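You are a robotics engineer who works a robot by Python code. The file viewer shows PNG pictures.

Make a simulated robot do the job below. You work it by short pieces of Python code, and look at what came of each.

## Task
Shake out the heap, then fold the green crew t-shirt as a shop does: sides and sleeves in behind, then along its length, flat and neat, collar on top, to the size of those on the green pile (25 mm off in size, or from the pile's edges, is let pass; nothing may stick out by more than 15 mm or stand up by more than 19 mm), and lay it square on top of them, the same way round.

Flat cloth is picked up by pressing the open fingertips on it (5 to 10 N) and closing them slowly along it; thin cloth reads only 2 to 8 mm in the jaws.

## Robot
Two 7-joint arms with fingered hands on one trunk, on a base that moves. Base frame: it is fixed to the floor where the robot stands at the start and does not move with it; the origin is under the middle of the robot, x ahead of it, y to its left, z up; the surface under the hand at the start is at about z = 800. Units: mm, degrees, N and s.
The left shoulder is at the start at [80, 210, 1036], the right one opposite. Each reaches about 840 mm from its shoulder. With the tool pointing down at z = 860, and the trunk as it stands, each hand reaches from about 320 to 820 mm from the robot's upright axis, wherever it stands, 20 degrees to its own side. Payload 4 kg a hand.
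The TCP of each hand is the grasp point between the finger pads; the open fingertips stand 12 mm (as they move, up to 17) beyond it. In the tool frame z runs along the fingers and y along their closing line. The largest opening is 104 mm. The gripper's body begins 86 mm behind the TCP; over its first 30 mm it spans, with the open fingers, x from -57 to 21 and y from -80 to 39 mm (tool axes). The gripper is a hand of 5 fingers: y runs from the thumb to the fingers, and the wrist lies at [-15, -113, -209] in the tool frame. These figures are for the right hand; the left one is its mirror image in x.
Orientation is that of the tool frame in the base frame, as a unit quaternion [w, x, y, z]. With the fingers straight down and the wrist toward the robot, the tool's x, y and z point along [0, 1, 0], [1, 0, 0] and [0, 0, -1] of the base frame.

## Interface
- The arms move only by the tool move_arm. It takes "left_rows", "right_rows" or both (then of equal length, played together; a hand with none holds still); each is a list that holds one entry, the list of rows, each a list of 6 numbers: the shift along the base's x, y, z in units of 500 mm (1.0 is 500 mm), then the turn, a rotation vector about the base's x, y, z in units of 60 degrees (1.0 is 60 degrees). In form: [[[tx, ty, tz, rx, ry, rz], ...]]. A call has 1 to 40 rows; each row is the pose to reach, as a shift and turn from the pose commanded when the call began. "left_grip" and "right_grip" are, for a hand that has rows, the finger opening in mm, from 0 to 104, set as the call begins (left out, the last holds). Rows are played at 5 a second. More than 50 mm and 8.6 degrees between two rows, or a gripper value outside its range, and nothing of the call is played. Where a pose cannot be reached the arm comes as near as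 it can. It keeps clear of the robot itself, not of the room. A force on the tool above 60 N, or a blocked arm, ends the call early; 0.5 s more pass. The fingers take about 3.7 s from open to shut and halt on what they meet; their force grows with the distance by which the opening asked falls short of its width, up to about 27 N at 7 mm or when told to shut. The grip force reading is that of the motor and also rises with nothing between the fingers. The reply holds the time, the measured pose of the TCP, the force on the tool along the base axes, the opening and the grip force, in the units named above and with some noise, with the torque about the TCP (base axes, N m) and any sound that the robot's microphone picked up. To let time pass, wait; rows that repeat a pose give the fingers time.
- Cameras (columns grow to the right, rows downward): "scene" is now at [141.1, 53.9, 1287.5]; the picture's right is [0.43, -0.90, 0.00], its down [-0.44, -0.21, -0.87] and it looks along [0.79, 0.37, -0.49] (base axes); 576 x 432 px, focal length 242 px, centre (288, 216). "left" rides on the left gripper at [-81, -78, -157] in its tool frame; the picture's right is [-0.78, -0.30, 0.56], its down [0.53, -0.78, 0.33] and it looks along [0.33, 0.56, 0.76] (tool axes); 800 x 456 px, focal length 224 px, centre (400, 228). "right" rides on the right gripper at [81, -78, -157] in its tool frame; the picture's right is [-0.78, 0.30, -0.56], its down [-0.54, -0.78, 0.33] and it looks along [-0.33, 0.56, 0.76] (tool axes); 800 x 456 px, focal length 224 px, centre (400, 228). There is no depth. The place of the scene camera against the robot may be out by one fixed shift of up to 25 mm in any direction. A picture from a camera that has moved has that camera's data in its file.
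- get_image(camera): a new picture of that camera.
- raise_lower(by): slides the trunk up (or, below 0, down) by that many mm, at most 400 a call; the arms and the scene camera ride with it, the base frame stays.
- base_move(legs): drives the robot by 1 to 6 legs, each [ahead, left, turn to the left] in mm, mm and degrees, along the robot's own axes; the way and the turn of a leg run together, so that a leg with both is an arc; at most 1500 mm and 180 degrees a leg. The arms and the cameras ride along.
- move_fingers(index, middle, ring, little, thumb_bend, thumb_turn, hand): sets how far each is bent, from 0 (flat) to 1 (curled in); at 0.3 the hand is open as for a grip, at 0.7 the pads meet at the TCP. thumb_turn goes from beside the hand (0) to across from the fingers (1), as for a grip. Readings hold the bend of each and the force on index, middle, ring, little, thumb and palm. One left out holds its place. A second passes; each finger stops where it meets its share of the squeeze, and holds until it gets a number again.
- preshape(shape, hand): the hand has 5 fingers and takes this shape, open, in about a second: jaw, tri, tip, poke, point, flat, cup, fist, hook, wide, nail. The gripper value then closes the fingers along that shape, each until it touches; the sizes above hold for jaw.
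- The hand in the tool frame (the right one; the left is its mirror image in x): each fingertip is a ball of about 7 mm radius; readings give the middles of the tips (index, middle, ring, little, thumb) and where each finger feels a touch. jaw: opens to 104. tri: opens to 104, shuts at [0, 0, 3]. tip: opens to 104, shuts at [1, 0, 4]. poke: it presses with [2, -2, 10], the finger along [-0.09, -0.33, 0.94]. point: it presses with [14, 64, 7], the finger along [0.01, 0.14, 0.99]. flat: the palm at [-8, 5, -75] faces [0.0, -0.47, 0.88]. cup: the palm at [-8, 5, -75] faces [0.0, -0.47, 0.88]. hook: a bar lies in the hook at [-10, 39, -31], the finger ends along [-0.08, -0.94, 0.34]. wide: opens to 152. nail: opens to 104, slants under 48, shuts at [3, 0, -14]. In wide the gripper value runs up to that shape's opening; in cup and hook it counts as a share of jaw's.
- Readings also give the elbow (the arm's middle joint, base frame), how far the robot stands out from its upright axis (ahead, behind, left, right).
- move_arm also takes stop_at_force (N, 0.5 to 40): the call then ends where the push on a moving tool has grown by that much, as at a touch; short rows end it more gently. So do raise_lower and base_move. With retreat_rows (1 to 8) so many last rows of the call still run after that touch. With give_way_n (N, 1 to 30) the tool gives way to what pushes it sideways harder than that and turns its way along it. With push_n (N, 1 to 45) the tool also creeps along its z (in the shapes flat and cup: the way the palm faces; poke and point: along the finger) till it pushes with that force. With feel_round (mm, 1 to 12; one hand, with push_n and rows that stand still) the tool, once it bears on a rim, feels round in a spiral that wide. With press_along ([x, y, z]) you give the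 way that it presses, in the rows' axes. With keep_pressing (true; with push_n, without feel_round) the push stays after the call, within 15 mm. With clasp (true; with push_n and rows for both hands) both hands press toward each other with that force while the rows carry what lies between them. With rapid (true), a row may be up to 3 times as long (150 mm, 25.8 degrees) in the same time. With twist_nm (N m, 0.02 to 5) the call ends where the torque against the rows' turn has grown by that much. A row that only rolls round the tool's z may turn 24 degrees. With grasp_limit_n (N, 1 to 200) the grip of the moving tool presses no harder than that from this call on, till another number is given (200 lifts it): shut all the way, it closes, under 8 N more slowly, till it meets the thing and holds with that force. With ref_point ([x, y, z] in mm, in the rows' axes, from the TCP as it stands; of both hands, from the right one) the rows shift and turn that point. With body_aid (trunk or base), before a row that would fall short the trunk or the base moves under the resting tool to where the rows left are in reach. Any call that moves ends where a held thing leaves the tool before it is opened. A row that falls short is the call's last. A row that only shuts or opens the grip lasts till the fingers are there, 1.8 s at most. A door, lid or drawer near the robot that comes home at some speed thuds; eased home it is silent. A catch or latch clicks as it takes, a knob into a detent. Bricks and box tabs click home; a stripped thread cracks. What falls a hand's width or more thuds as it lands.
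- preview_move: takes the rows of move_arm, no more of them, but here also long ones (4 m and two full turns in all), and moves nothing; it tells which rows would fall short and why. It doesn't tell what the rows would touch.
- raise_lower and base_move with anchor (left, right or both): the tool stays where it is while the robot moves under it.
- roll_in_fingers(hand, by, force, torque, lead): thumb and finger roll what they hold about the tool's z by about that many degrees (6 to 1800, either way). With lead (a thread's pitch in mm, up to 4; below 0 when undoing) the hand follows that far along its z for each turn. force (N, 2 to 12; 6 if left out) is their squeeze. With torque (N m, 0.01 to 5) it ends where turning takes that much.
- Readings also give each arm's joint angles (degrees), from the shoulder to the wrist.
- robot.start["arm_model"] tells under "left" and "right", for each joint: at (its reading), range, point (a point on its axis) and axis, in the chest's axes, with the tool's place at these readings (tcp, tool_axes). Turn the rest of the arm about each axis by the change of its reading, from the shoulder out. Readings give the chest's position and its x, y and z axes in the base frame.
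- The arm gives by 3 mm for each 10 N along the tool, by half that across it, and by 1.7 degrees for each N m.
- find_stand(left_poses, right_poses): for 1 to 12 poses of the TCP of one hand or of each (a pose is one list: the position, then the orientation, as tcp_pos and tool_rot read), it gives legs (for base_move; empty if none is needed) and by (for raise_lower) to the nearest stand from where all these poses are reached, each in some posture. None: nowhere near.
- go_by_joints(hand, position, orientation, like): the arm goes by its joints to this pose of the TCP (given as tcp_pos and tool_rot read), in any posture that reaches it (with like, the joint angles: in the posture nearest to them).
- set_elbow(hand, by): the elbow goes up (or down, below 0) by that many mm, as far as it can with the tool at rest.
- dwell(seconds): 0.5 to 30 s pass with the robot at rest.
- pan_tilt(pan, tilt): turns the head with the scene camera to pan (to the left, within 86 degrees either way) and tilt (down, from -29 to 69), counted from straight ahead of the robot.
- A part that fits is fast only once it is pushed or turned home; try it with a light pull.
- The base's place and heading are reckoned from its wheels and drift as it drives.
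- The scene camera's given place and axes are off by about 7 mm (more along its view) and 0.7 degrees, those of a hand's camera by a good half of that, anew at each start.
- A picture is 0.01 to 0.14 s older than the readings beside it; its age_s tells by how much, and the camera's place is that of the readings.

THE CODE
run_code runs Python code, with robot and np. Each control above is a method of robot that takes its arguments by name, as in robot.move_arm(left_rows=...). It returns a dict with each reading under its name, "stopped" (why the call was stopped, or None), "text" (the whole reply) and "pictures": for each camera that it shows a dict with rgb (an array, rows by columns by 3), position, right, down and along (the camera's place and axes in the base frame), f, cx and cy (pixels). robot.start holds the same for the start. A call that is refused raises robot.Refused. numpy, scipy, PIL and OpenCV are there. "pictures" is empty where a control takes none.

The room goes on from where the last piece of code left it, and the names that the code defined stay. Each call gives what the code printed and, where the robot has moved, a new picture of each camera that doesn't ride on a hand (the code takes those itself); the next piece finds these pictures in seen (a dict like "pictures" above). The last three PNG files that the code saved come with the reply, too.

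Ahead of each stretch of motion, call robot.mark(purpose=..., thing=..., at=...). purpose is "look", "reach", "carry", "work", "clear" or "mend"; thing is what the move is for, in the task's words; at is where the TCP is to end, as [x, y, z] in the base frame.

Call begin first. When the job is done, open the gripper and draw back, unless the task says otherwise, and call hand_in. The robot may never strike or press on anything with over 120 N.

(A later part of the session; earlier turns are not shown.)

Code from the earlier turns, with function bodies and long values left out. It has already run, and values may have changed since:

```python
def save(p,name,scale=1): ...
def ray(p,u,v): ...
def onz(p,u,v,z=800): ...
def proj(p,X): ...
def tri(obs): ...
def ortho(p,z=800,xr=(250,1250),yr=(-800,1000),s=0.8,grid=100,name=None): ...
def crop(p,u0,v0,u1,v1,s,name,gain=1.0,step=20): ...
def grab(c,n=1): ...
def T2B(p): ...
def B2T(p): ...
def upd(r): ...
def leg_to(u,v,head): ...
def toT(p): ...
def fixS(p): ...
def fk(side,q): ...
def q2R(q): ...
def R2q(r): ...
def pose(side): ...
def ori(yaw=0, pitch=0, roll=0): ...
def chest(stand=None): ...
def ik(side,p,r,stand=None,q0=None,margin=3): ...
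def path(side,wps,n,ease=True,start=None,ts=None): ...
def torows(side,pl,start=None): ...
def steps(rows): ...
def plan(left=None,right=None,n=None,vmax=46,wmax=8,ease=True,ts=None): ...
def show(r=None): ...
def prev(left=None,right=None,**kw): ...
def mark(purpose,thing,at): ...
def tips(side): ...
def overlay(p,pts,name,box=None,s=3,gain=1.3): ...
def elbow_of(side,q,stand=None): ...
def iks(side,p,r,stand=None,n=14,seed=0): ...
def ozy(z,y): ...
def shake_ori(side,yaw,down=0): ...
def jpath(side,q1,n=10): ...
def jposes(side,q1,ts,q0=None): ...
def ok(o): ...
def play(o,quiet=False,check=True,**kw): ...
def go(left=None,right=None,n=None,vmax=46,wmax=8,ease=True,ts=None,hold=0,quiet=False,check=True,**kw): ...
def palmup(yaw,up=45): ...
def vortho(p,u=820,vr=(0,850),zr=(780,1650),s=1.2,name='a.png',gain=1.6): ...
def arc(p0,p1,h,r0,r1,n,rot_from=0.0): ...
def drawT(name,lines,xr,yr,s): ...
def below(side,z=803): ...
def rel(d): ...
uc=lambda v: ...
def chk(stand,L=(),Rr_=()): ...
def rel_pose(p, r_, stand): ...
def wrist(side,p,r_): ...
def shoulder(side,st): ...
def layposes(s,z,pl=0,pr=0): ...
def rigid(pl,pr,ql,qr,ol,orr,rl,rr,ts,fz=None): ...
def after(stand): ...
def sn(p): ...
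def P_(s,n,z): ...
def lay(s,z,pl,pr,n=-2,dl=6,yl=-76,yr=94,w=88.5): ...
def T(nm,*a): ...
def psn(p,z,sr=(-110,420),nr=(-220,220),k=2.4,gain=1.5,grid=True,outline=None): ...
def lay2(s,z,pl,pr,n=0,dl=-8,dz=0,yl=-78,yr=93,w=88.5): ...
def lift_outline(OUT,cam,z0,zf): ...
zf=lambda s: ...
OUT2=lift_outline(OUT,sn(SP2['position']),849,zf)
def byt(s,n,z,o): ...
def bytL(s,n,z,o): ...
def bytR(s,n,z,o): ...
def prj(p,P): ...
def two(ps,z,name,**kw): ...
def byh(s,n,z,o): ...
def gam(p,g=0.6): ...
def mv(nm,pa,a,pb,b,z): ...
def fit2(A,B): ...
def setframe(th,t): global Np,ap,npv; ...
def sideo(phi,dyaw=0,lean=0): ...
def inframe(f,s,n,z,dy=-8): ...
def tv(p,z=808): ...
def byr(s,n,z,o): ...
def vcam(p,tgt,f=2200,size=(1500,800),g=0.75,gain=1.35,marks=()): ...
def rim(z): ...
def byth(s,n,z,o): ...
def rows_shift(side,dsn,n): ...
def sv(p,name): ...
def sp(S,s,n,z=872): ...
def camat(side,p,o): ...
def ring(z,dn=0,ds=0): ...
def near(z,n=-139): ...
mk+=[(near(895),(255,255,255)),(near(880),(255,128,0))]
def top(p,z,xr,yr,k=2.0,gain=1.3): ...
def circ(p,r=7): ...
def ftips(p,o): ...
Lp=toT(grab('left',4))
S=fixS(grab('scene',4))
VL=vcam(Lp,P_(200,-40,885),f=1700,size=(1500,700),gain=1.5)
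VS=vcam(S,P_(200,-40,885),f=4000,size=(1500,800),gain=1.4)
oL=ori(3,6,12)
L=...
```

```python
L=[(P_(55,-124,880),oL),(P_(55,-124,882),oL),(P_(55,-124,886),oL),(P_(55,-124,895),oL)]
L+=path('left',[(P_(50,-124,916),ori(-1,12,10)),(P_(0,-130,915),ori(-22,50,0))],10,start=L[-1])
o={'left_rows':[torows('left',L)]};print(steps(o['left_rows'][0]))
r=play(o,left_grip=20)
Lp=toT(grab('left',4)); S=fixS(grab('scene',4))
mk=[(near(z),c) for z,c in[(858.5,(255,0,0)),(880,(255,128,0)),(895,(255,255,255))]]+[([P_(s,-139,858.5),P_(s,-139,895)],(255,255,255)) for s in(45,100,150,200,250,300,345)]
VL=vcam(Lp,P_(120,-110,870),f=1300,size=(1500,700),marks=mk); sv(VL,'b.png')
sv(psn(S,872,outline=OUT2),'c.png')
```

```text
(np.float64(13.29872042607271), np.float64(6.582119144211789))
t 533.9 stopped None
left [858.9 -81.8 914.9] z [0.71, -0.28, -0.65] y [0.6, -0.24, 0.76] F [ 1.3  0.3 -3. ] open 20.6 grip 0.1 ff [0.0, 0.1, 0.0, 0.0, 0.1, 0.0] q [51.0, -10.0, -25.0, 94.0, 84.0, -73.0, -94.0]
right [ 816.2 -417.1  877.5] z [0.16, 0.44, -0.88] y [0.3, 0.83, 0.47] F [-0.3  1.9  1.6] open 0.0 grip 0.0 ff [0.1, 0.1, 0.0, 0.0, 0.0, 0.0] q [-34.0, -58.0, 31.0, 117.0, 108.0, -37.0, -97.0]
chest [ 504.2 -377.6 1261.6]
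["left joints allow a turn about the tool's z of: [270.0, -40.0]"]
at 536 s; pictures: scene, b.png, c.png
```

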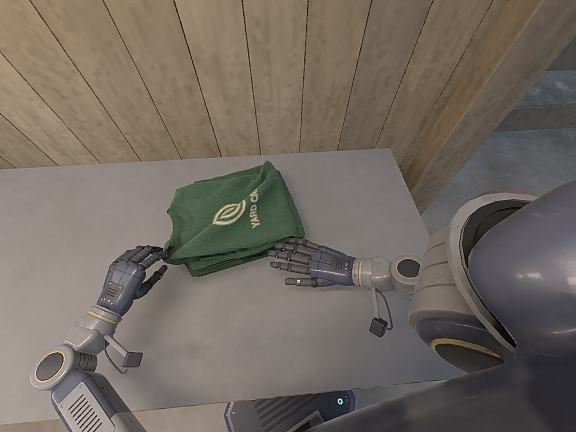

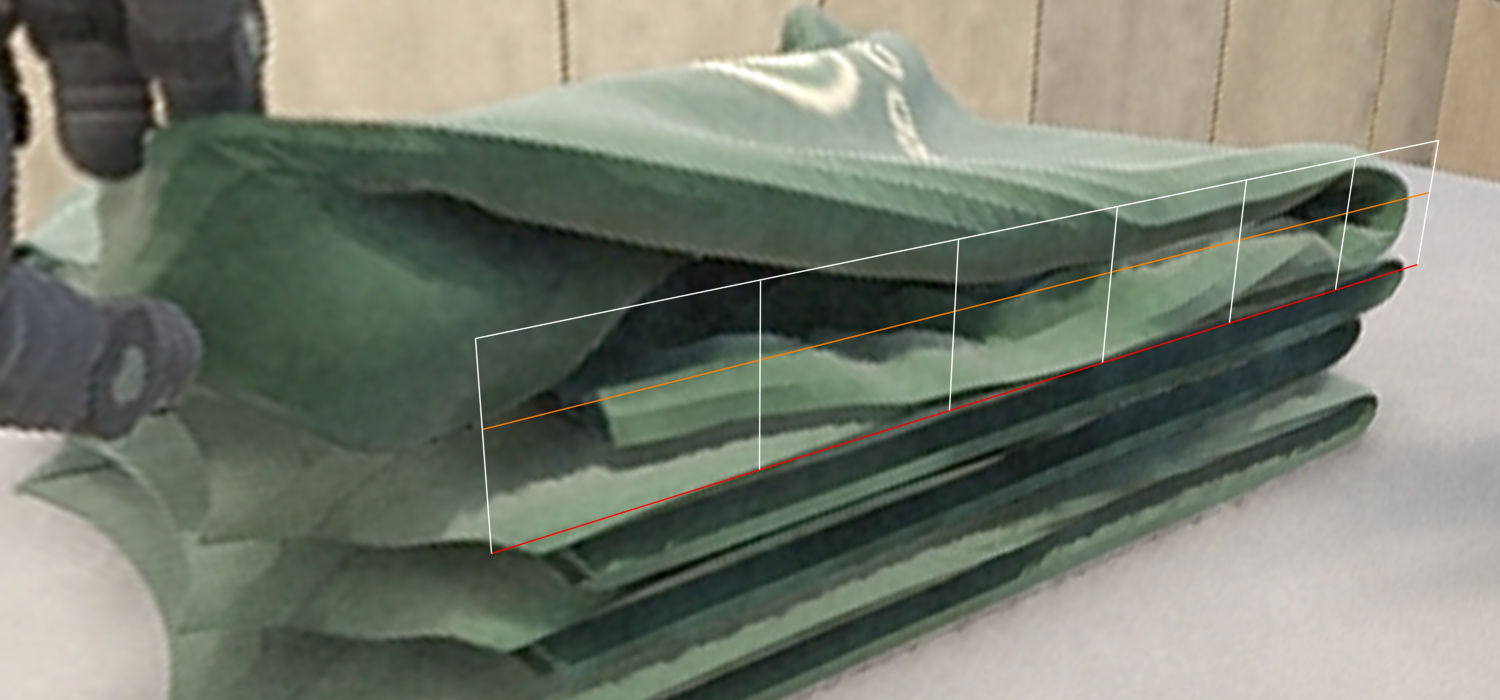

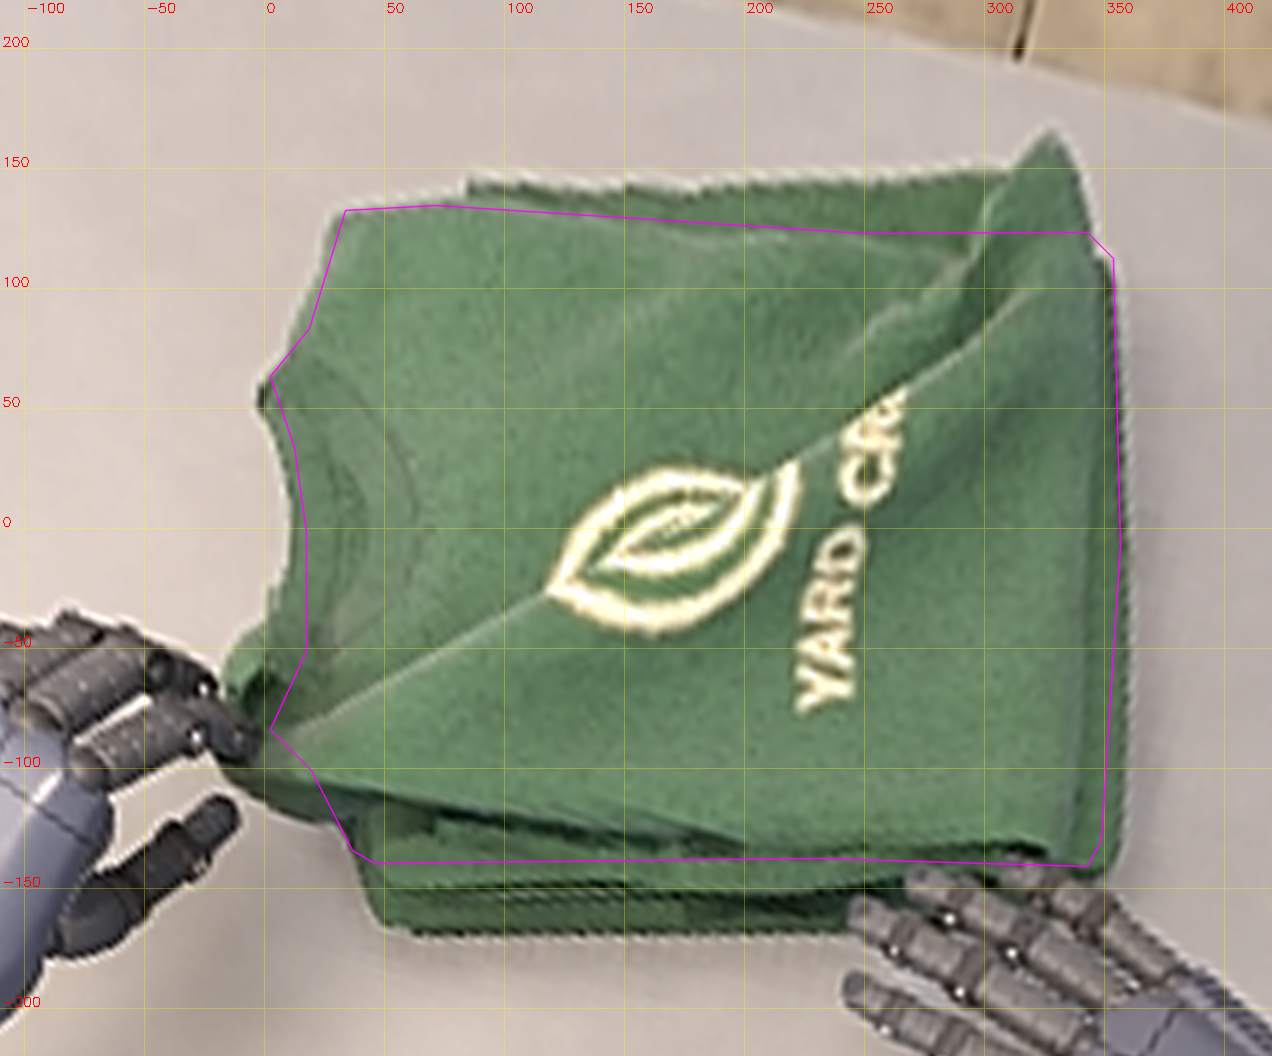

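```python
print([np.round(sn(t),1) for t in tips('left')])
Lp=toT(grab('left',6)); Rp=toT(grab('right',6))
sv(vcam(Lp,P_(15,-110,905),f=1500,size=(1400,900)),'a.png')
sv(vcam(Rp,P_(15,-110,905),f=2600,size=(1400,800)),'b.png')
sv(vcam(S,P_(15,-110,905),f=4000,size=(1400,800)),'c.png')
```

```text
[array([  13.8, -122.4,  926.7]), array([  -0.4, -111.9,  926. ]), array([ -16. , -104.5,  928.3]), array([ -32.3, -101.3,  938.5]), array([  -5.8, -136.9,  899.6])]
at 542 s; pictures: a.png, b.png, c.png
```

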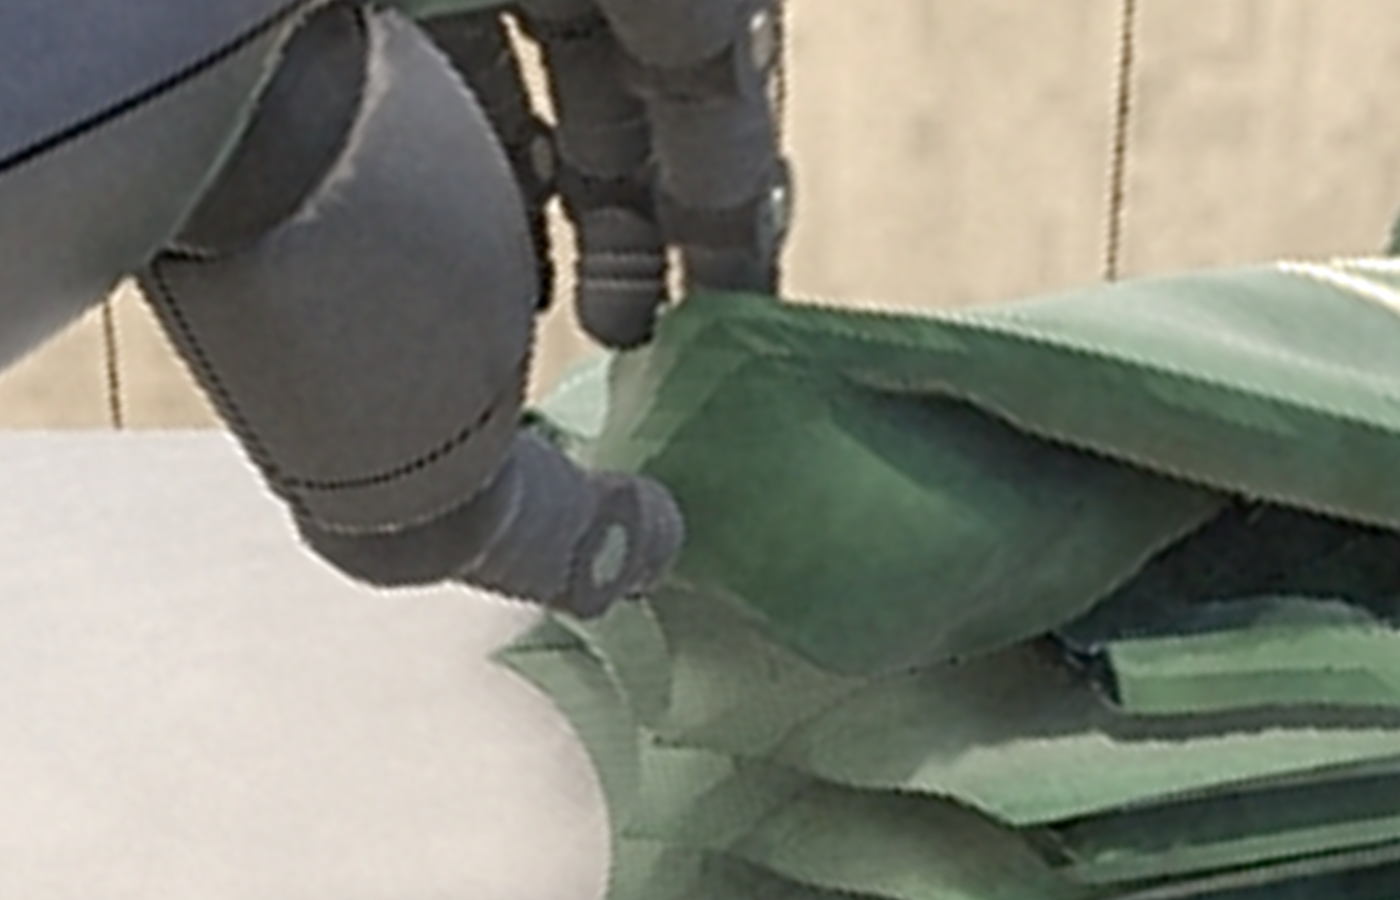

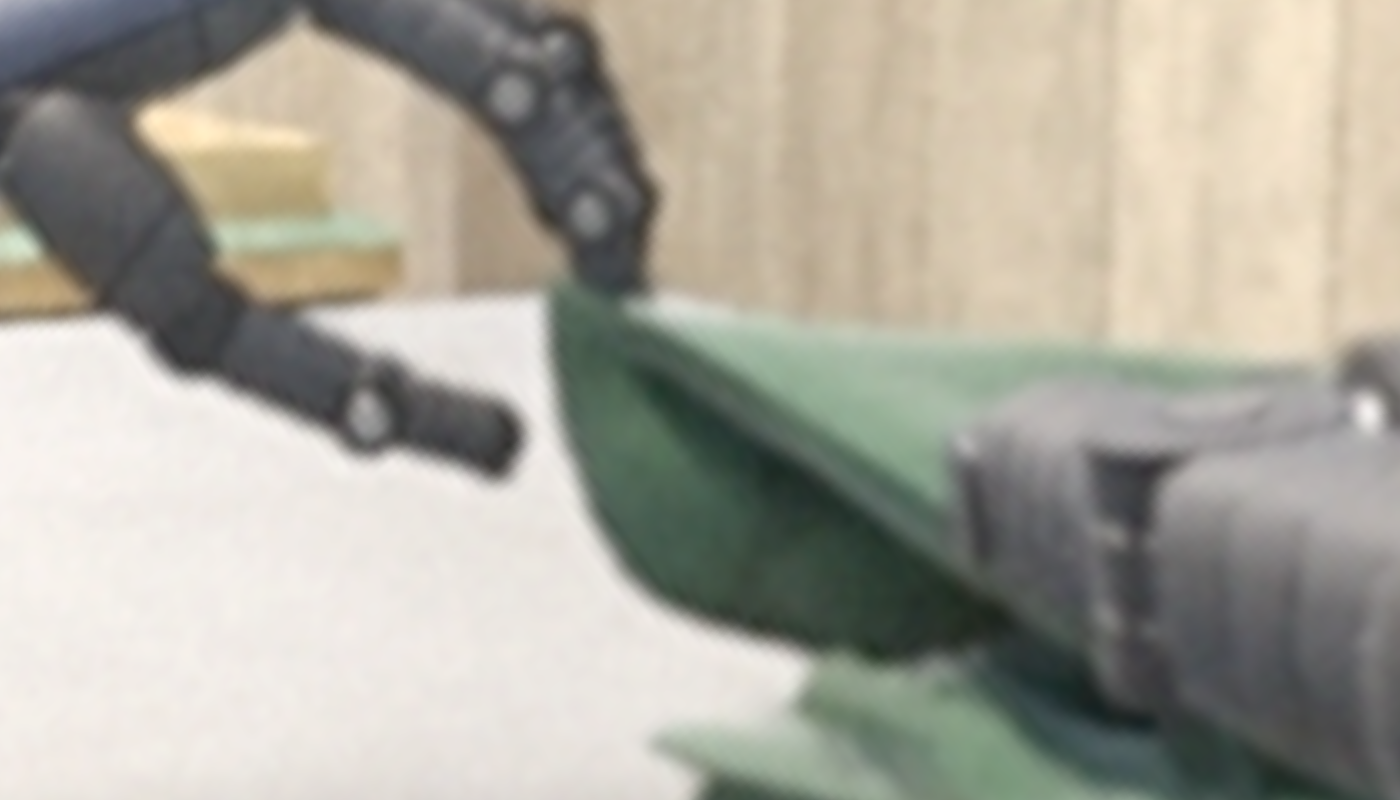

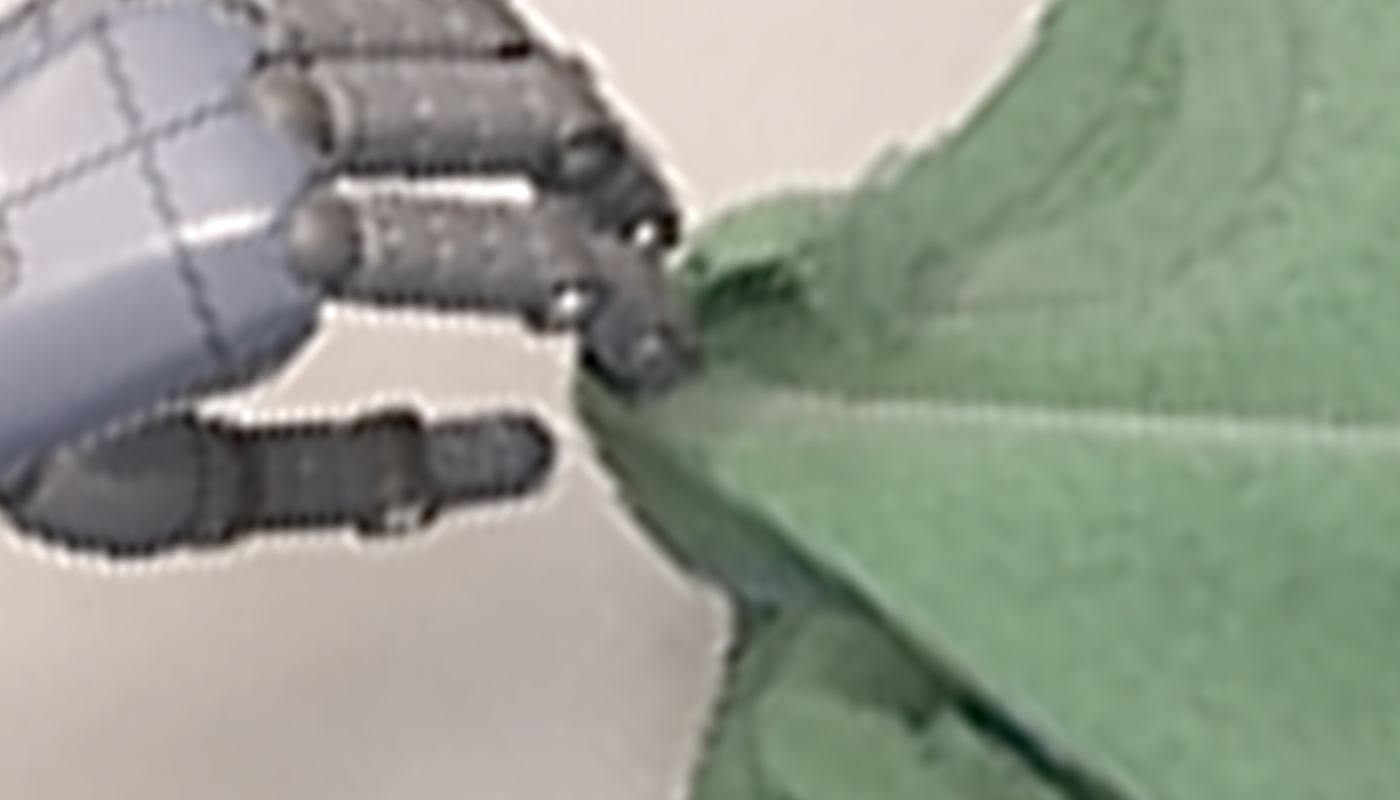

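```python
oL=ori(3,6,12); oRj=ori(12,1,-5)
JR=np.array([[6,59,3],[-11,59,4],[-28,60,0],[-43,57,-19],[0,-60,2]])
def jt(p,o): return [np.round(sn(p+o.apply(t))) for t in JR]
print('here',jt(*pose('right')))
print(jt(P_(284,-44,876),oRj))
wL=[(P_(18,-124,895),oL)]
for mid in [(P_(305,-150,935),ori(50,20,0)),(P_(310,-120,945),ori(45,15,0))]:
    wR=[mid,(P_(284,-46,925),oRj),(P_(284,-44,900),oRj)]
    o=plan(left=wL,right=wR);print(len(o['right_rows'][0]),ok(o))
    o2=plan(right=wR+[(P_(284,-44,876),oRj),(P_(324,-44,876),oRj)]);print(ok(o2))
```

```text
here [array([ 266., -232.,  902.]), array([ 275., -218.,  902.]), array([ 286., -204.,  906.]), array([ 304., -199.,  921.]), array([ 356., -288.,  848.])]
[array([281.,  15., 874.]), array([298.,  14., 874.]), array([315.,  14., 880.]), array([328.,  10., 900.]), array([ 281., -104.,  873.])]
11 (True, 'every row is in reach')
(True, 'every row is in reach')
11 (True, 'every row is in reach')
(True, 'every row is in reach')
at 546 s; pictures: scene
```

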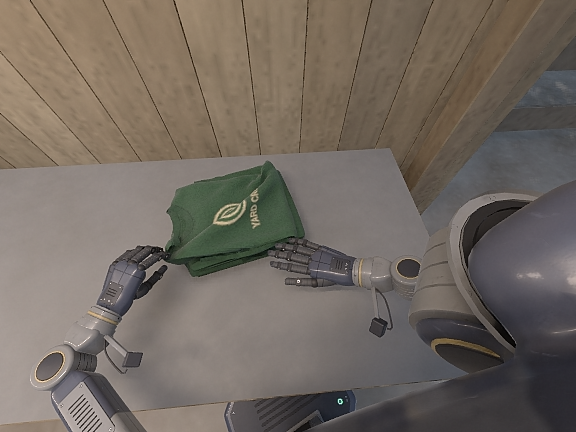

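```python
mark('mend','green crew t-shirt: reach the top layer by the fold',P_(284,-44,876))
r=upd(robot.preshape(shape='jaw',hand='right'))
wR=[(P_(305,-150,935),ori(50,20,0)),(P_(284,-46,925),oRj),(P_(284,-44,905),oRj)]
r=go(left=wL,right=wR,right_grip=104)
print([np.round(sn(t),1) for t in tips('right')]); print([np.round(sn(t),1) for t in tips('left')])
Lp=toT(grab('left',3)); Rp=toT(grab('right',3)); S=fixS(grab('scene',3))
sv(vcam(Lp,P_(60,-100,885),f=700,size=(1400,800)),'a.png')
sv(vcam(Rp,P_(290,-20,885),f=650,size=(1400,900)),'b.png')
sv(psn(S,872,outline=OUT2),'c.png')
```

```text
t 550.5 stopped None
left [869.8 -97.  894.3] z [0.09, 0.22, -0.97] y [0.99, 0.03, 0.1] F [ 1.1  1.4 -0.9] open 20.1 grip 0.1 ff [0.1, 0.0, 0.0, 0.1, 0.0, 0.1] q [42.0, -1.0, -62.0, 112.0, -8.0, -67.0, -8.0]
right [1015.2 -333.3  904.2] z [0.04, -0.08, -1.0] y [0.98, 0.21, 0.02] F [-0.8  1.4  0.7] open 97.4 grip 0.1 ff [0.0, 0.0, 0.0, 0.0, 0.0, 0.1] q [-39.0, 11.0, 30.0, 106.0, -22.0, -81.0, 16.0]
chest [ 505.2 -376.6 1261.2]
["left joints allow a turn about the tool's z of: [220.0, -80.0]", "right joints allow a turn about the tool's z of: [170.0, -100.0]"]
[array([280.8,  14.4, 901.9]), array([297.3,  15. , 902.2]), array([314.1,  14.9, 907.4]), array([326.9,  11. , 927.7]), array([ 280.9, -103.3,  902.2])]
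[array([  26.5, -107.8,  890.6]), array([  10.3, -104. ,  896. ]), array([  -5.3, -101. ,  902.4]), array([-16.7, -96.7, 917.6]), array([  12.5, -139.8,  889.8])]
at 553 s; pictures: scene, a.png, b.png, c.png
```

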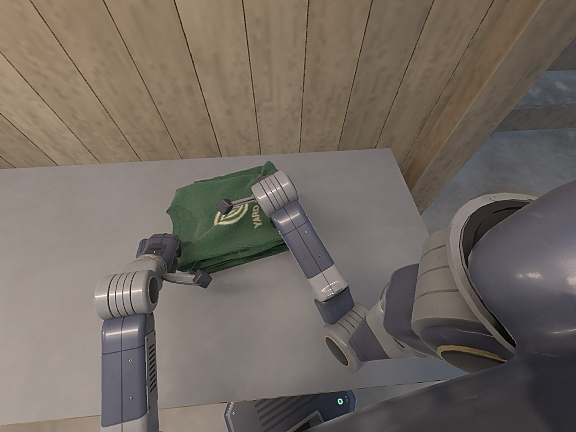

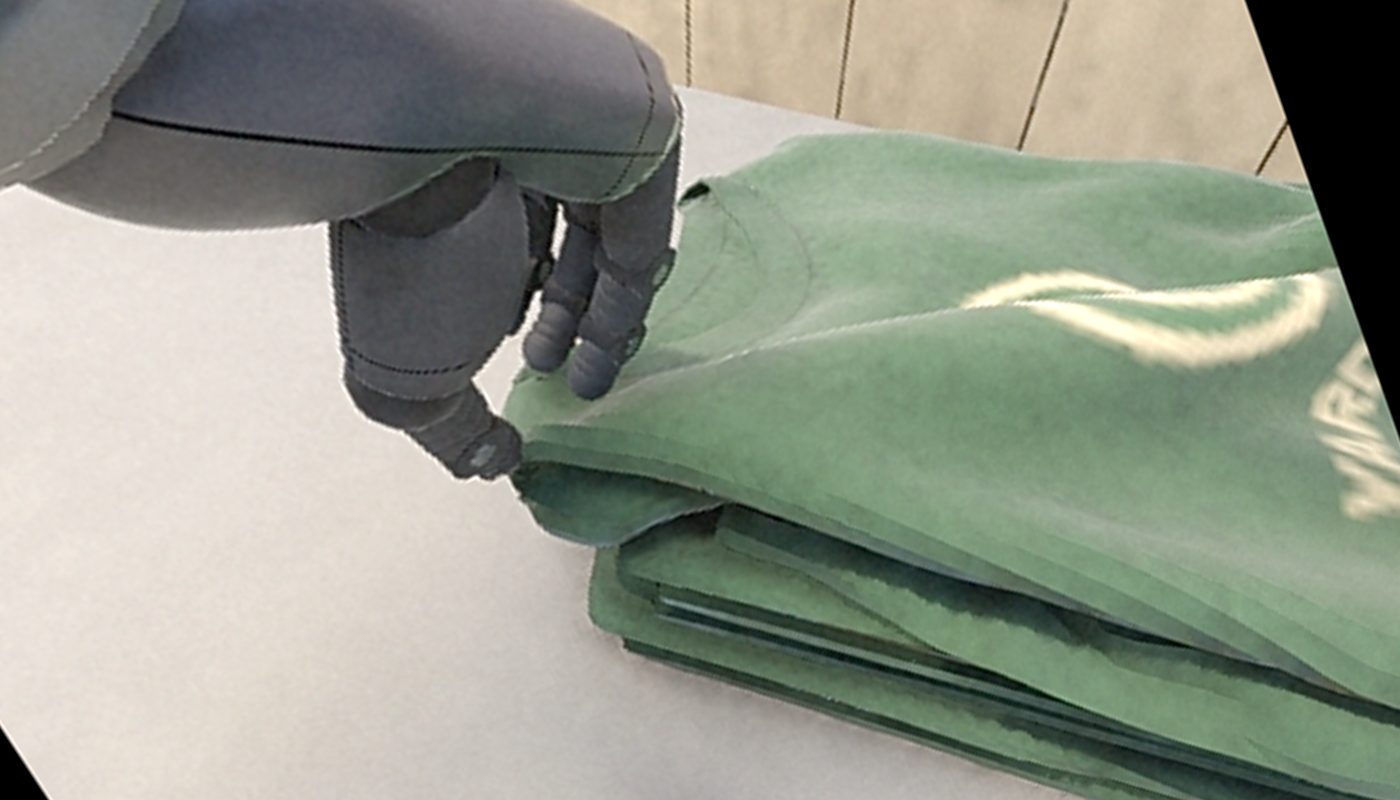

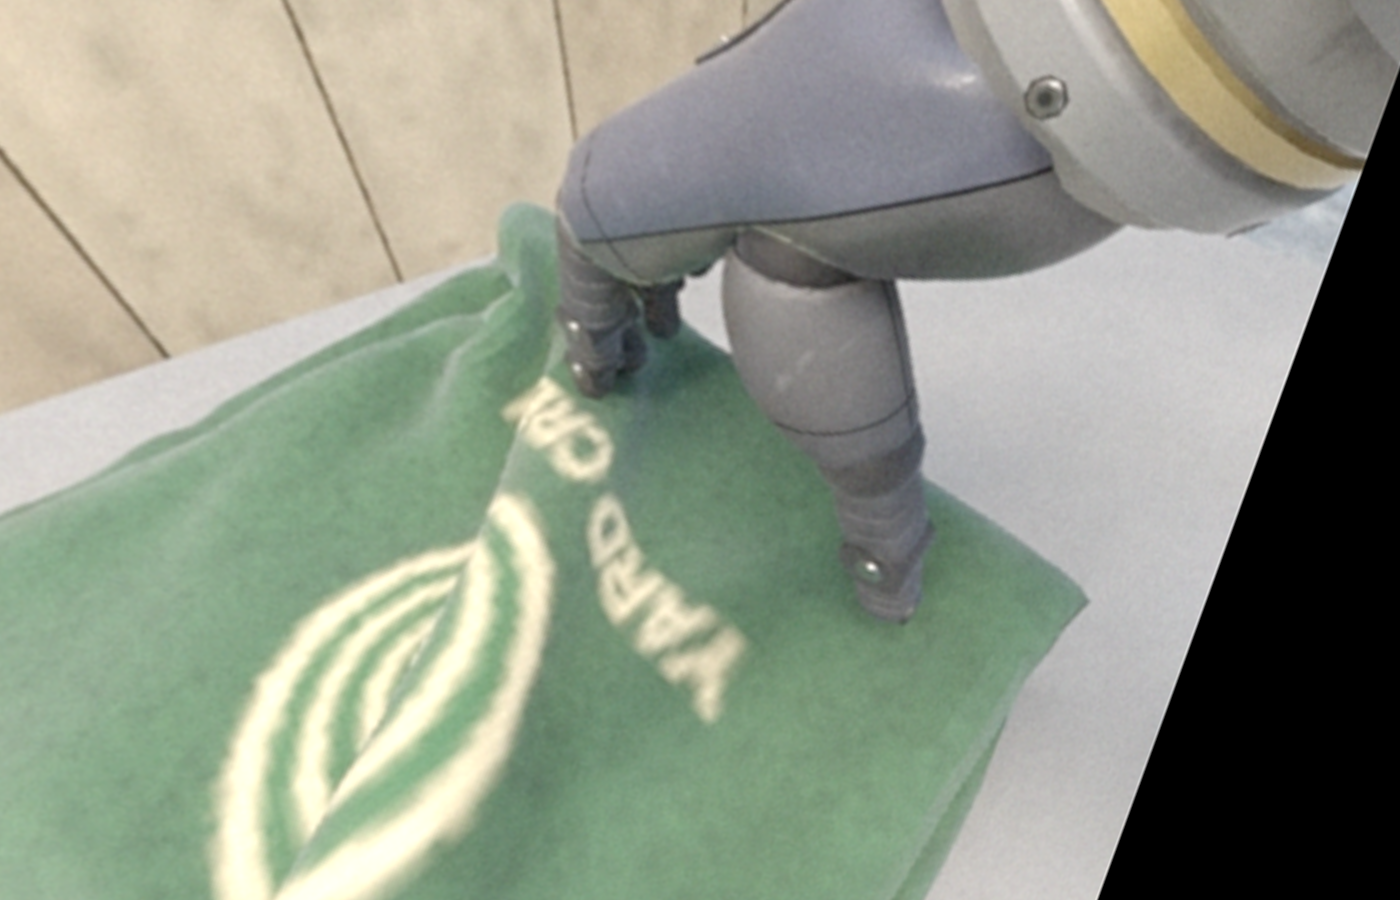

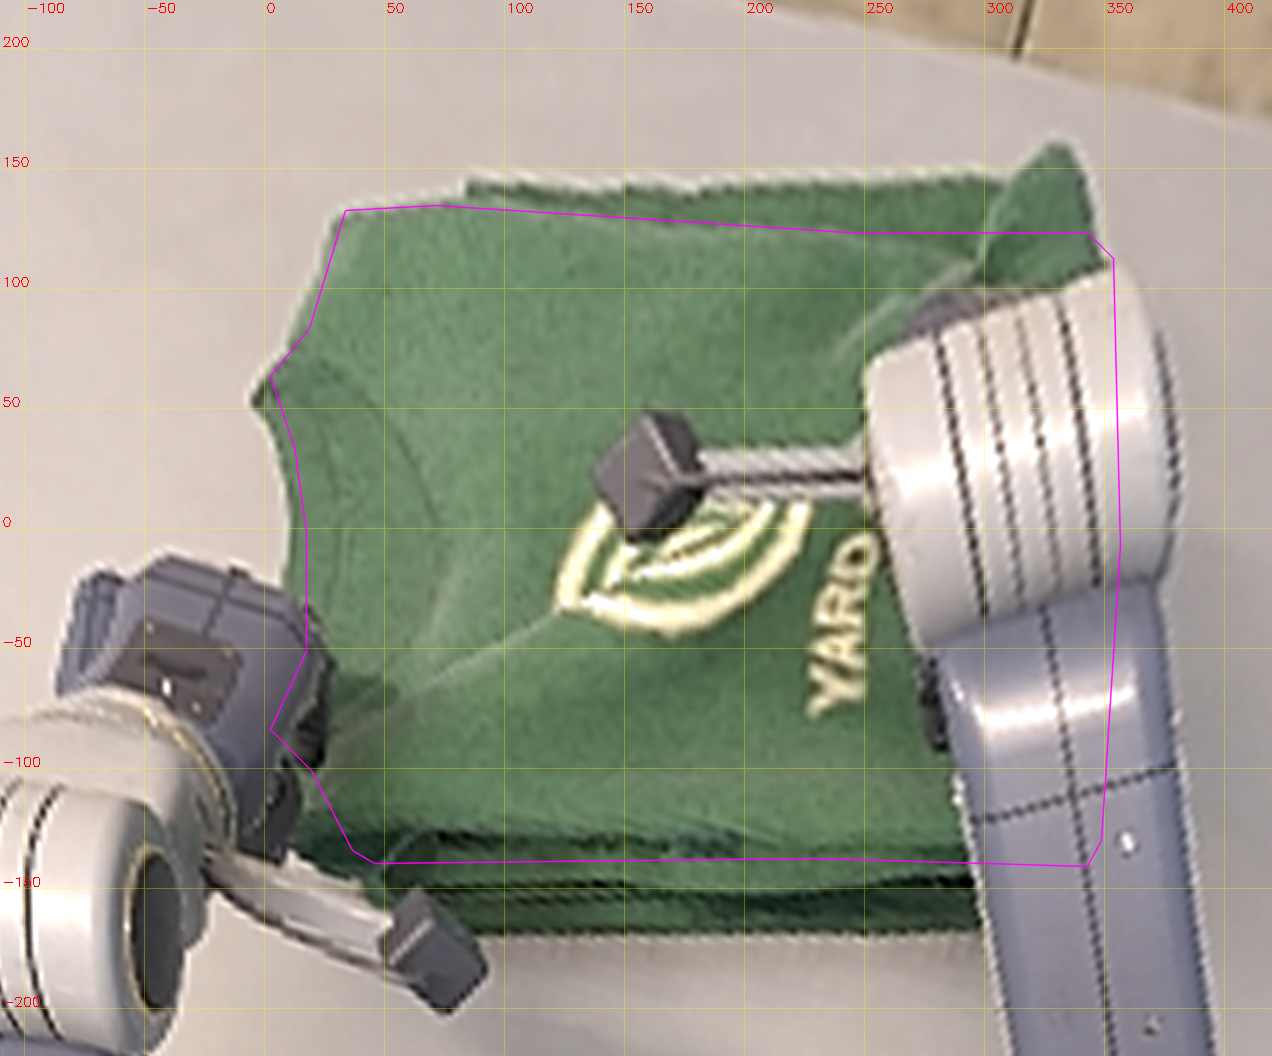

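```python
mark('clear','green crew t-shirt: lift the left hand off',P_(18,-124,925))
r=go(left=[(P_(18,-124,925),oL)],right=[(P_(282,-44,879),oRj)],n=5,quiet=True)
mark('mend','green crew t-shirt: roll the fold back to the pile end',P_(320,-48,874))
r=play({'right_rows':[rows_shift('right',(0,0,-1),3)]},push_n=5,press_along=[0,0,-1],check=False)
print([np.round(sn(t),1) for t in tips('right')])
p0=sn(pose('right')[0]); o0=oRj
Rr=[(P_(p0[0]+38*t,p0[1]-4*t,p0[2]-0.5),o0) for t in (0.06,0.17,0.31,0.45,0.59,0.73,0.86,0.96,1,1)]
r=play({'right_rows':[torows('right',Rr)]},push_n=5,press_along=[0,0,-1],check=False)
print([np.round(sn(t),1) for t in tips('right')])
Lp=toT(grab('left',3)); Rp=toT(grab('right',3)); S=fixS(grab('scene',3))
sv(vcam(Lp,P_(90,-100,880),f=700,size=(1400,800)),'a.png')
sv(vcam(Rp,P_(290,-20,885),f=650,size=(1400,900)),'b.png')
sv(psn(S,872,outline=OUT2),'c.png')
```

```text
t 556.0 stopped None
left [868.6 -97.5 925.6] z [0.1, 0.21, -0.97] y [0.99, 0.03, 0.1] F [ 0.9  0.3 -0.6] open 20.1 grip 0.1 ff [0.0, 0.0, 0.1, 0.0, 0.0, 0.0] q [44.0, 6.0, -68.0, 116.0, -5.0, -75.0, -2.0]
right [1013.7 -332.1  877. ] z [0.03, -0.09, -1.0] y [0.98, 0.21, 0.02] F [ 0.5 -0.   3. ] open 94.4 grip 0.1 ff [0.0, 0.1, 0.0, 0.0, 0.1, 0.1] q [-39.0, 9.0, 30.0, 103.0, -22.0, -76.0, 19.0]
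chest [ 504.9 -376.4 1261.6]
["right joints allow a turn about the tool's z of: [170.0, -110.0]"]
[array([279.2,  13.3, 874.4]), array([295.7,  13.9, 874.8]), array([312.5,  13.8, 880.1]), array([325.2,  10. , 900.5]), array([ 279.3, -103.3,  874.8])]
t 558.3 stopped None
left [868.5 -97.1 925.5] z [0.1, 0.21, -0.97] y [0.99, 0.03, 0.11] F [ 0.8  0.4 -0.6] open 20.1 grip 0.1 ff [0.1, 0.0, 0.0, 0.1, 0.0, 0.0] q [44.0, 6.0, -68.0, 116.0, -5.0, -75.0, -2.0]
right [1019.8 -368.3  874.7] z [0.03, -0.08, -1.0] y [0.98, 0.21, 0.01] F [-1.4  3.8  5.1] open 94.7 grip 0.1 ff [0.1, 0.0, 0.0, 0.1, 0.0, 0.0] q [-35.0, 5.0, 32.0, 106.0, -17.0, -75.0, 14.0]
chest [ 504.7 -376.  1261.6]
["right joints allow a turn about the tool's z of: [180.0, -220.0]"]
[array([316.1,   9.8, 871.8]), array([332.6,  10.3, 872. ]), array([349.4,  10.2, 877.1]), array([362.4,   6.5, 897.4]), array([ 314.8, -104.3,  872.2])]
at 561 s; pictures: scene, a.png, b.png, c.png
```

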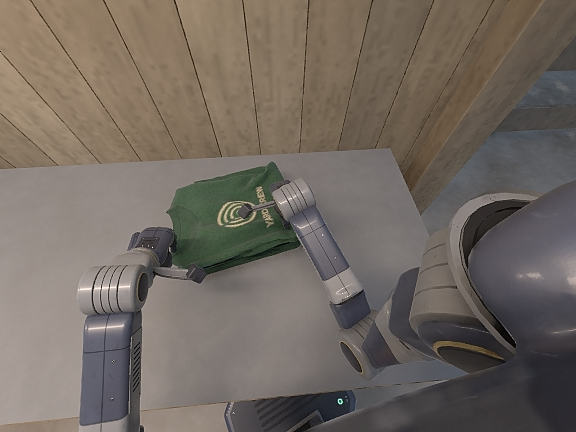

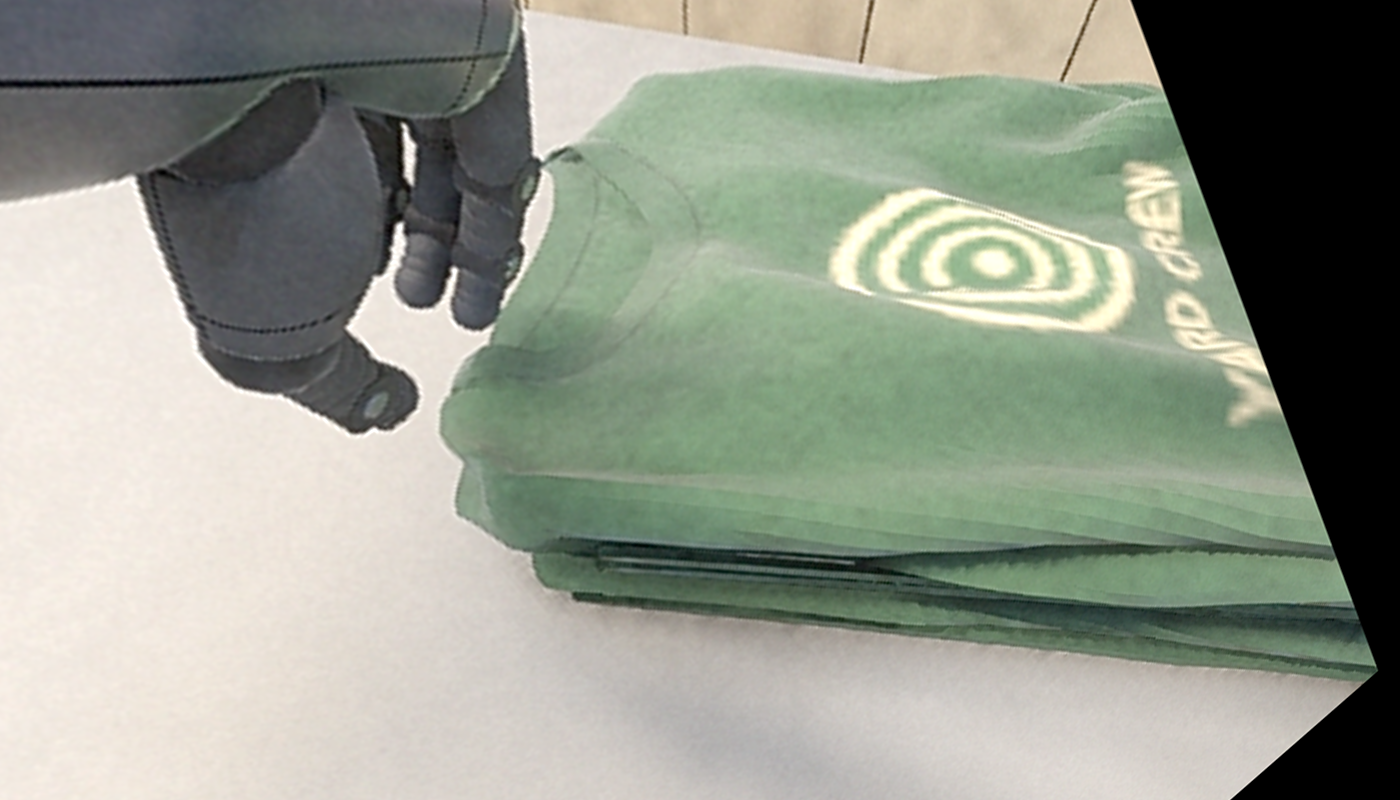

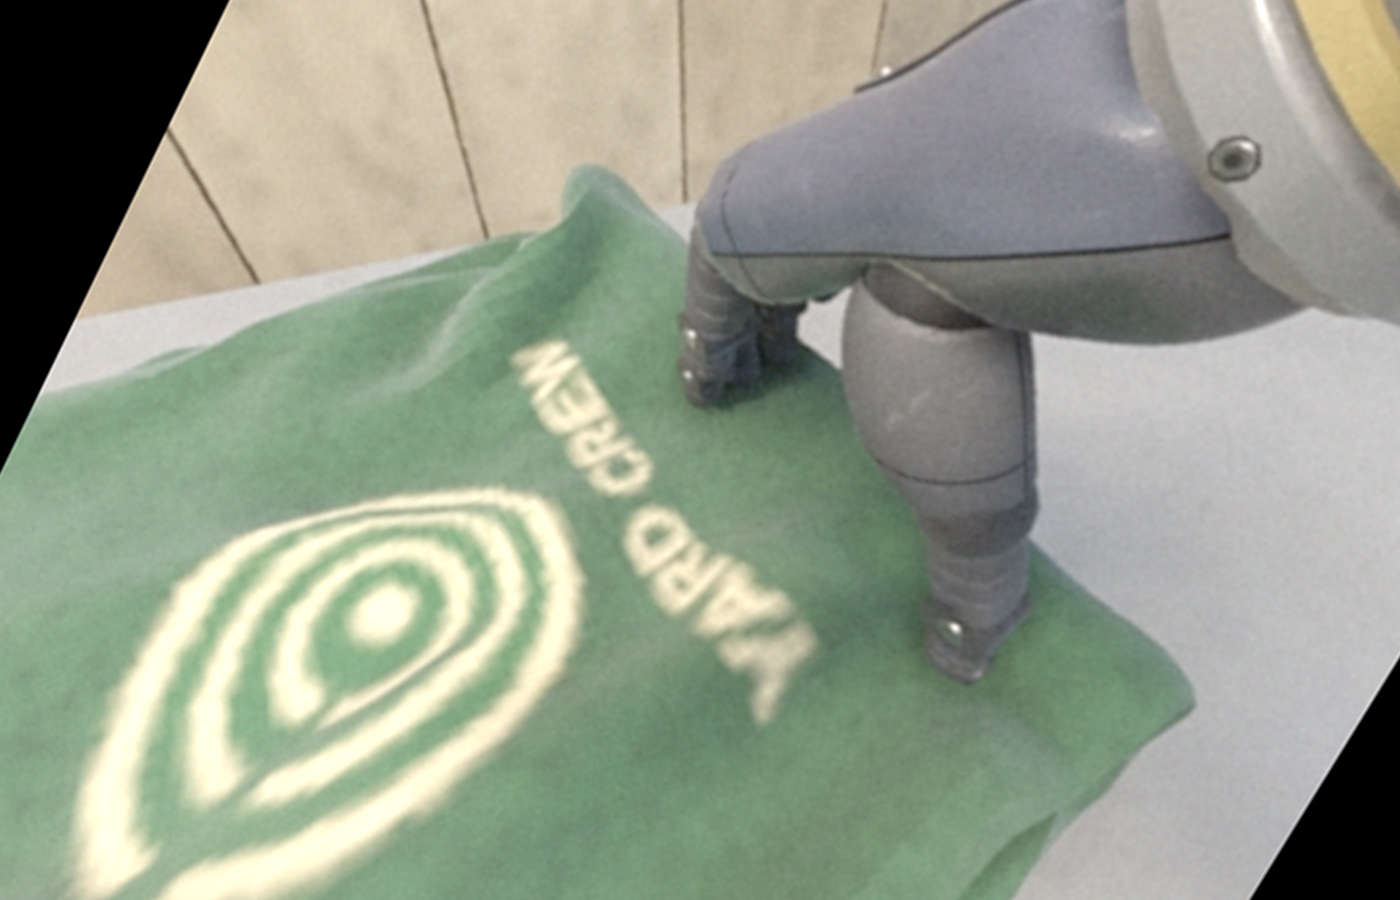

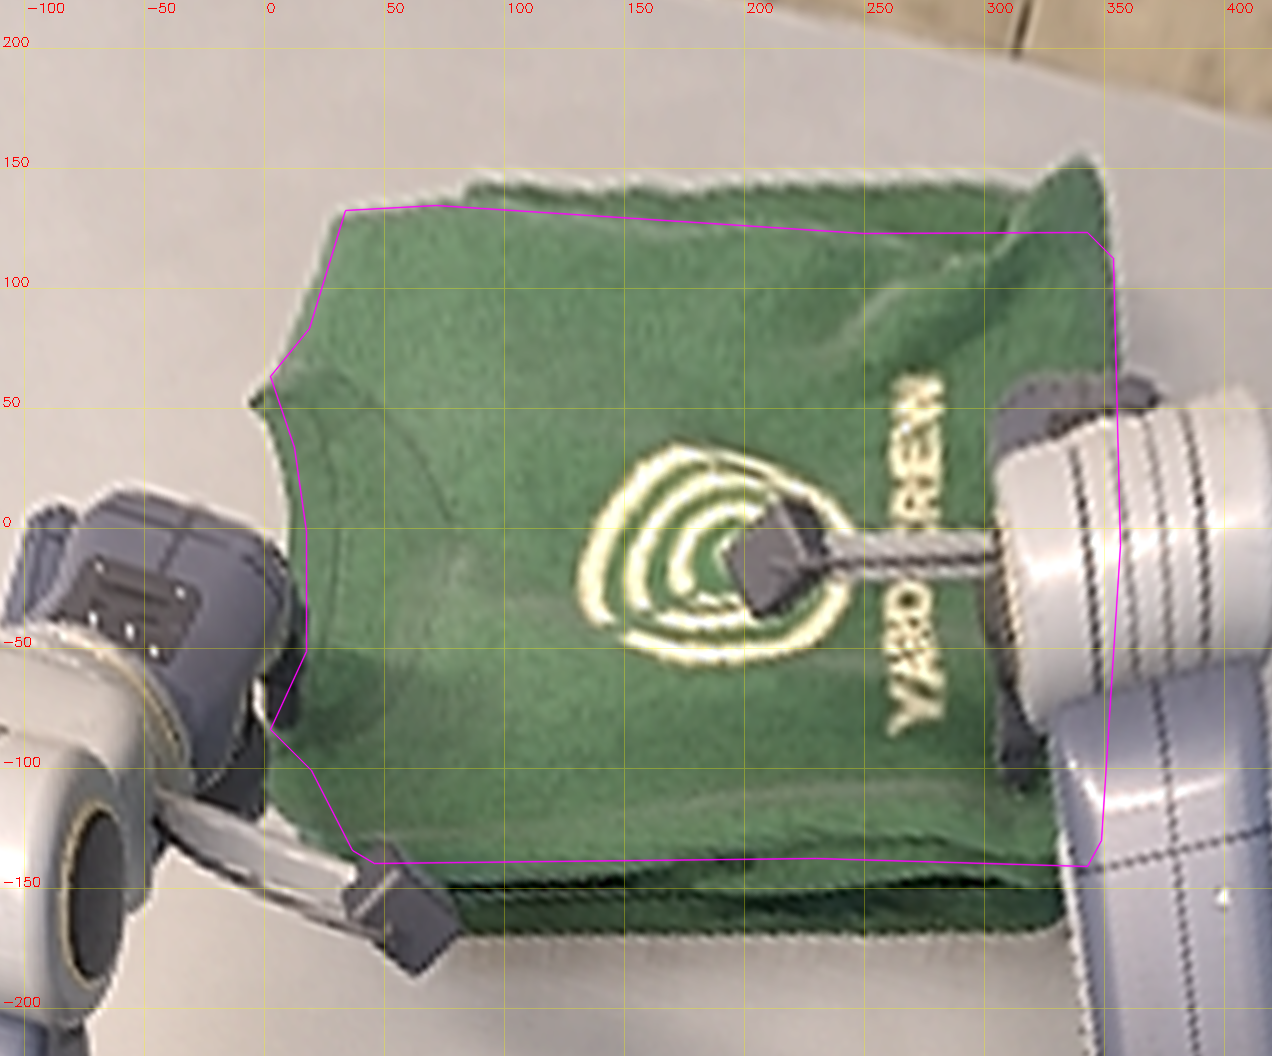

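```python
p0=sn(pose('right')[0])
Rr=[(P_(p0[0]+11*t,p0[1]+2*t,p0[2]-0.5),oRj) for t in (0.2,0.55,0.85,1,1)]
r=play({'right_rows':[torows('right',Rr)]},push_n=5,press_along=[0,0,-1],check=False,quiet=True)
print([np.round(sn(t),1) for t in tips('right')])
mark('clear','green crew t-shirt: lift the right fingertips off',P_(332,-46,920))
p0=sn(pose('right')[0])
r=go(right=[(P_(p0[0],p0[1],920),oRj)],n=4,quiet=True)
Lp=toT(grab('left',5)); Rp=toT(grab('right',3)); S=fixS(grab('scene',3))
VL=vcam(Lp,P_(45,-115,872),f=1500,size=(1400,900)); sv(VL,'a.png')
sv(vcam(Rp,P_(290,-20,885),f=650,size=(1400,900)),'b.png')
sv(psn(S,872,outline=OUT2),'c.png')
```

```text
[array([327.1,  10.9, 872.2]), array([343.6,  11.5, 872.6]), array([360.4,  11.4, 877.9]), array([373.1,   7.6, 898.3]), array([ 327. , -103.1,  873.3])]
at 566 s; pictures: scene, a.png, b.png, c.png
```

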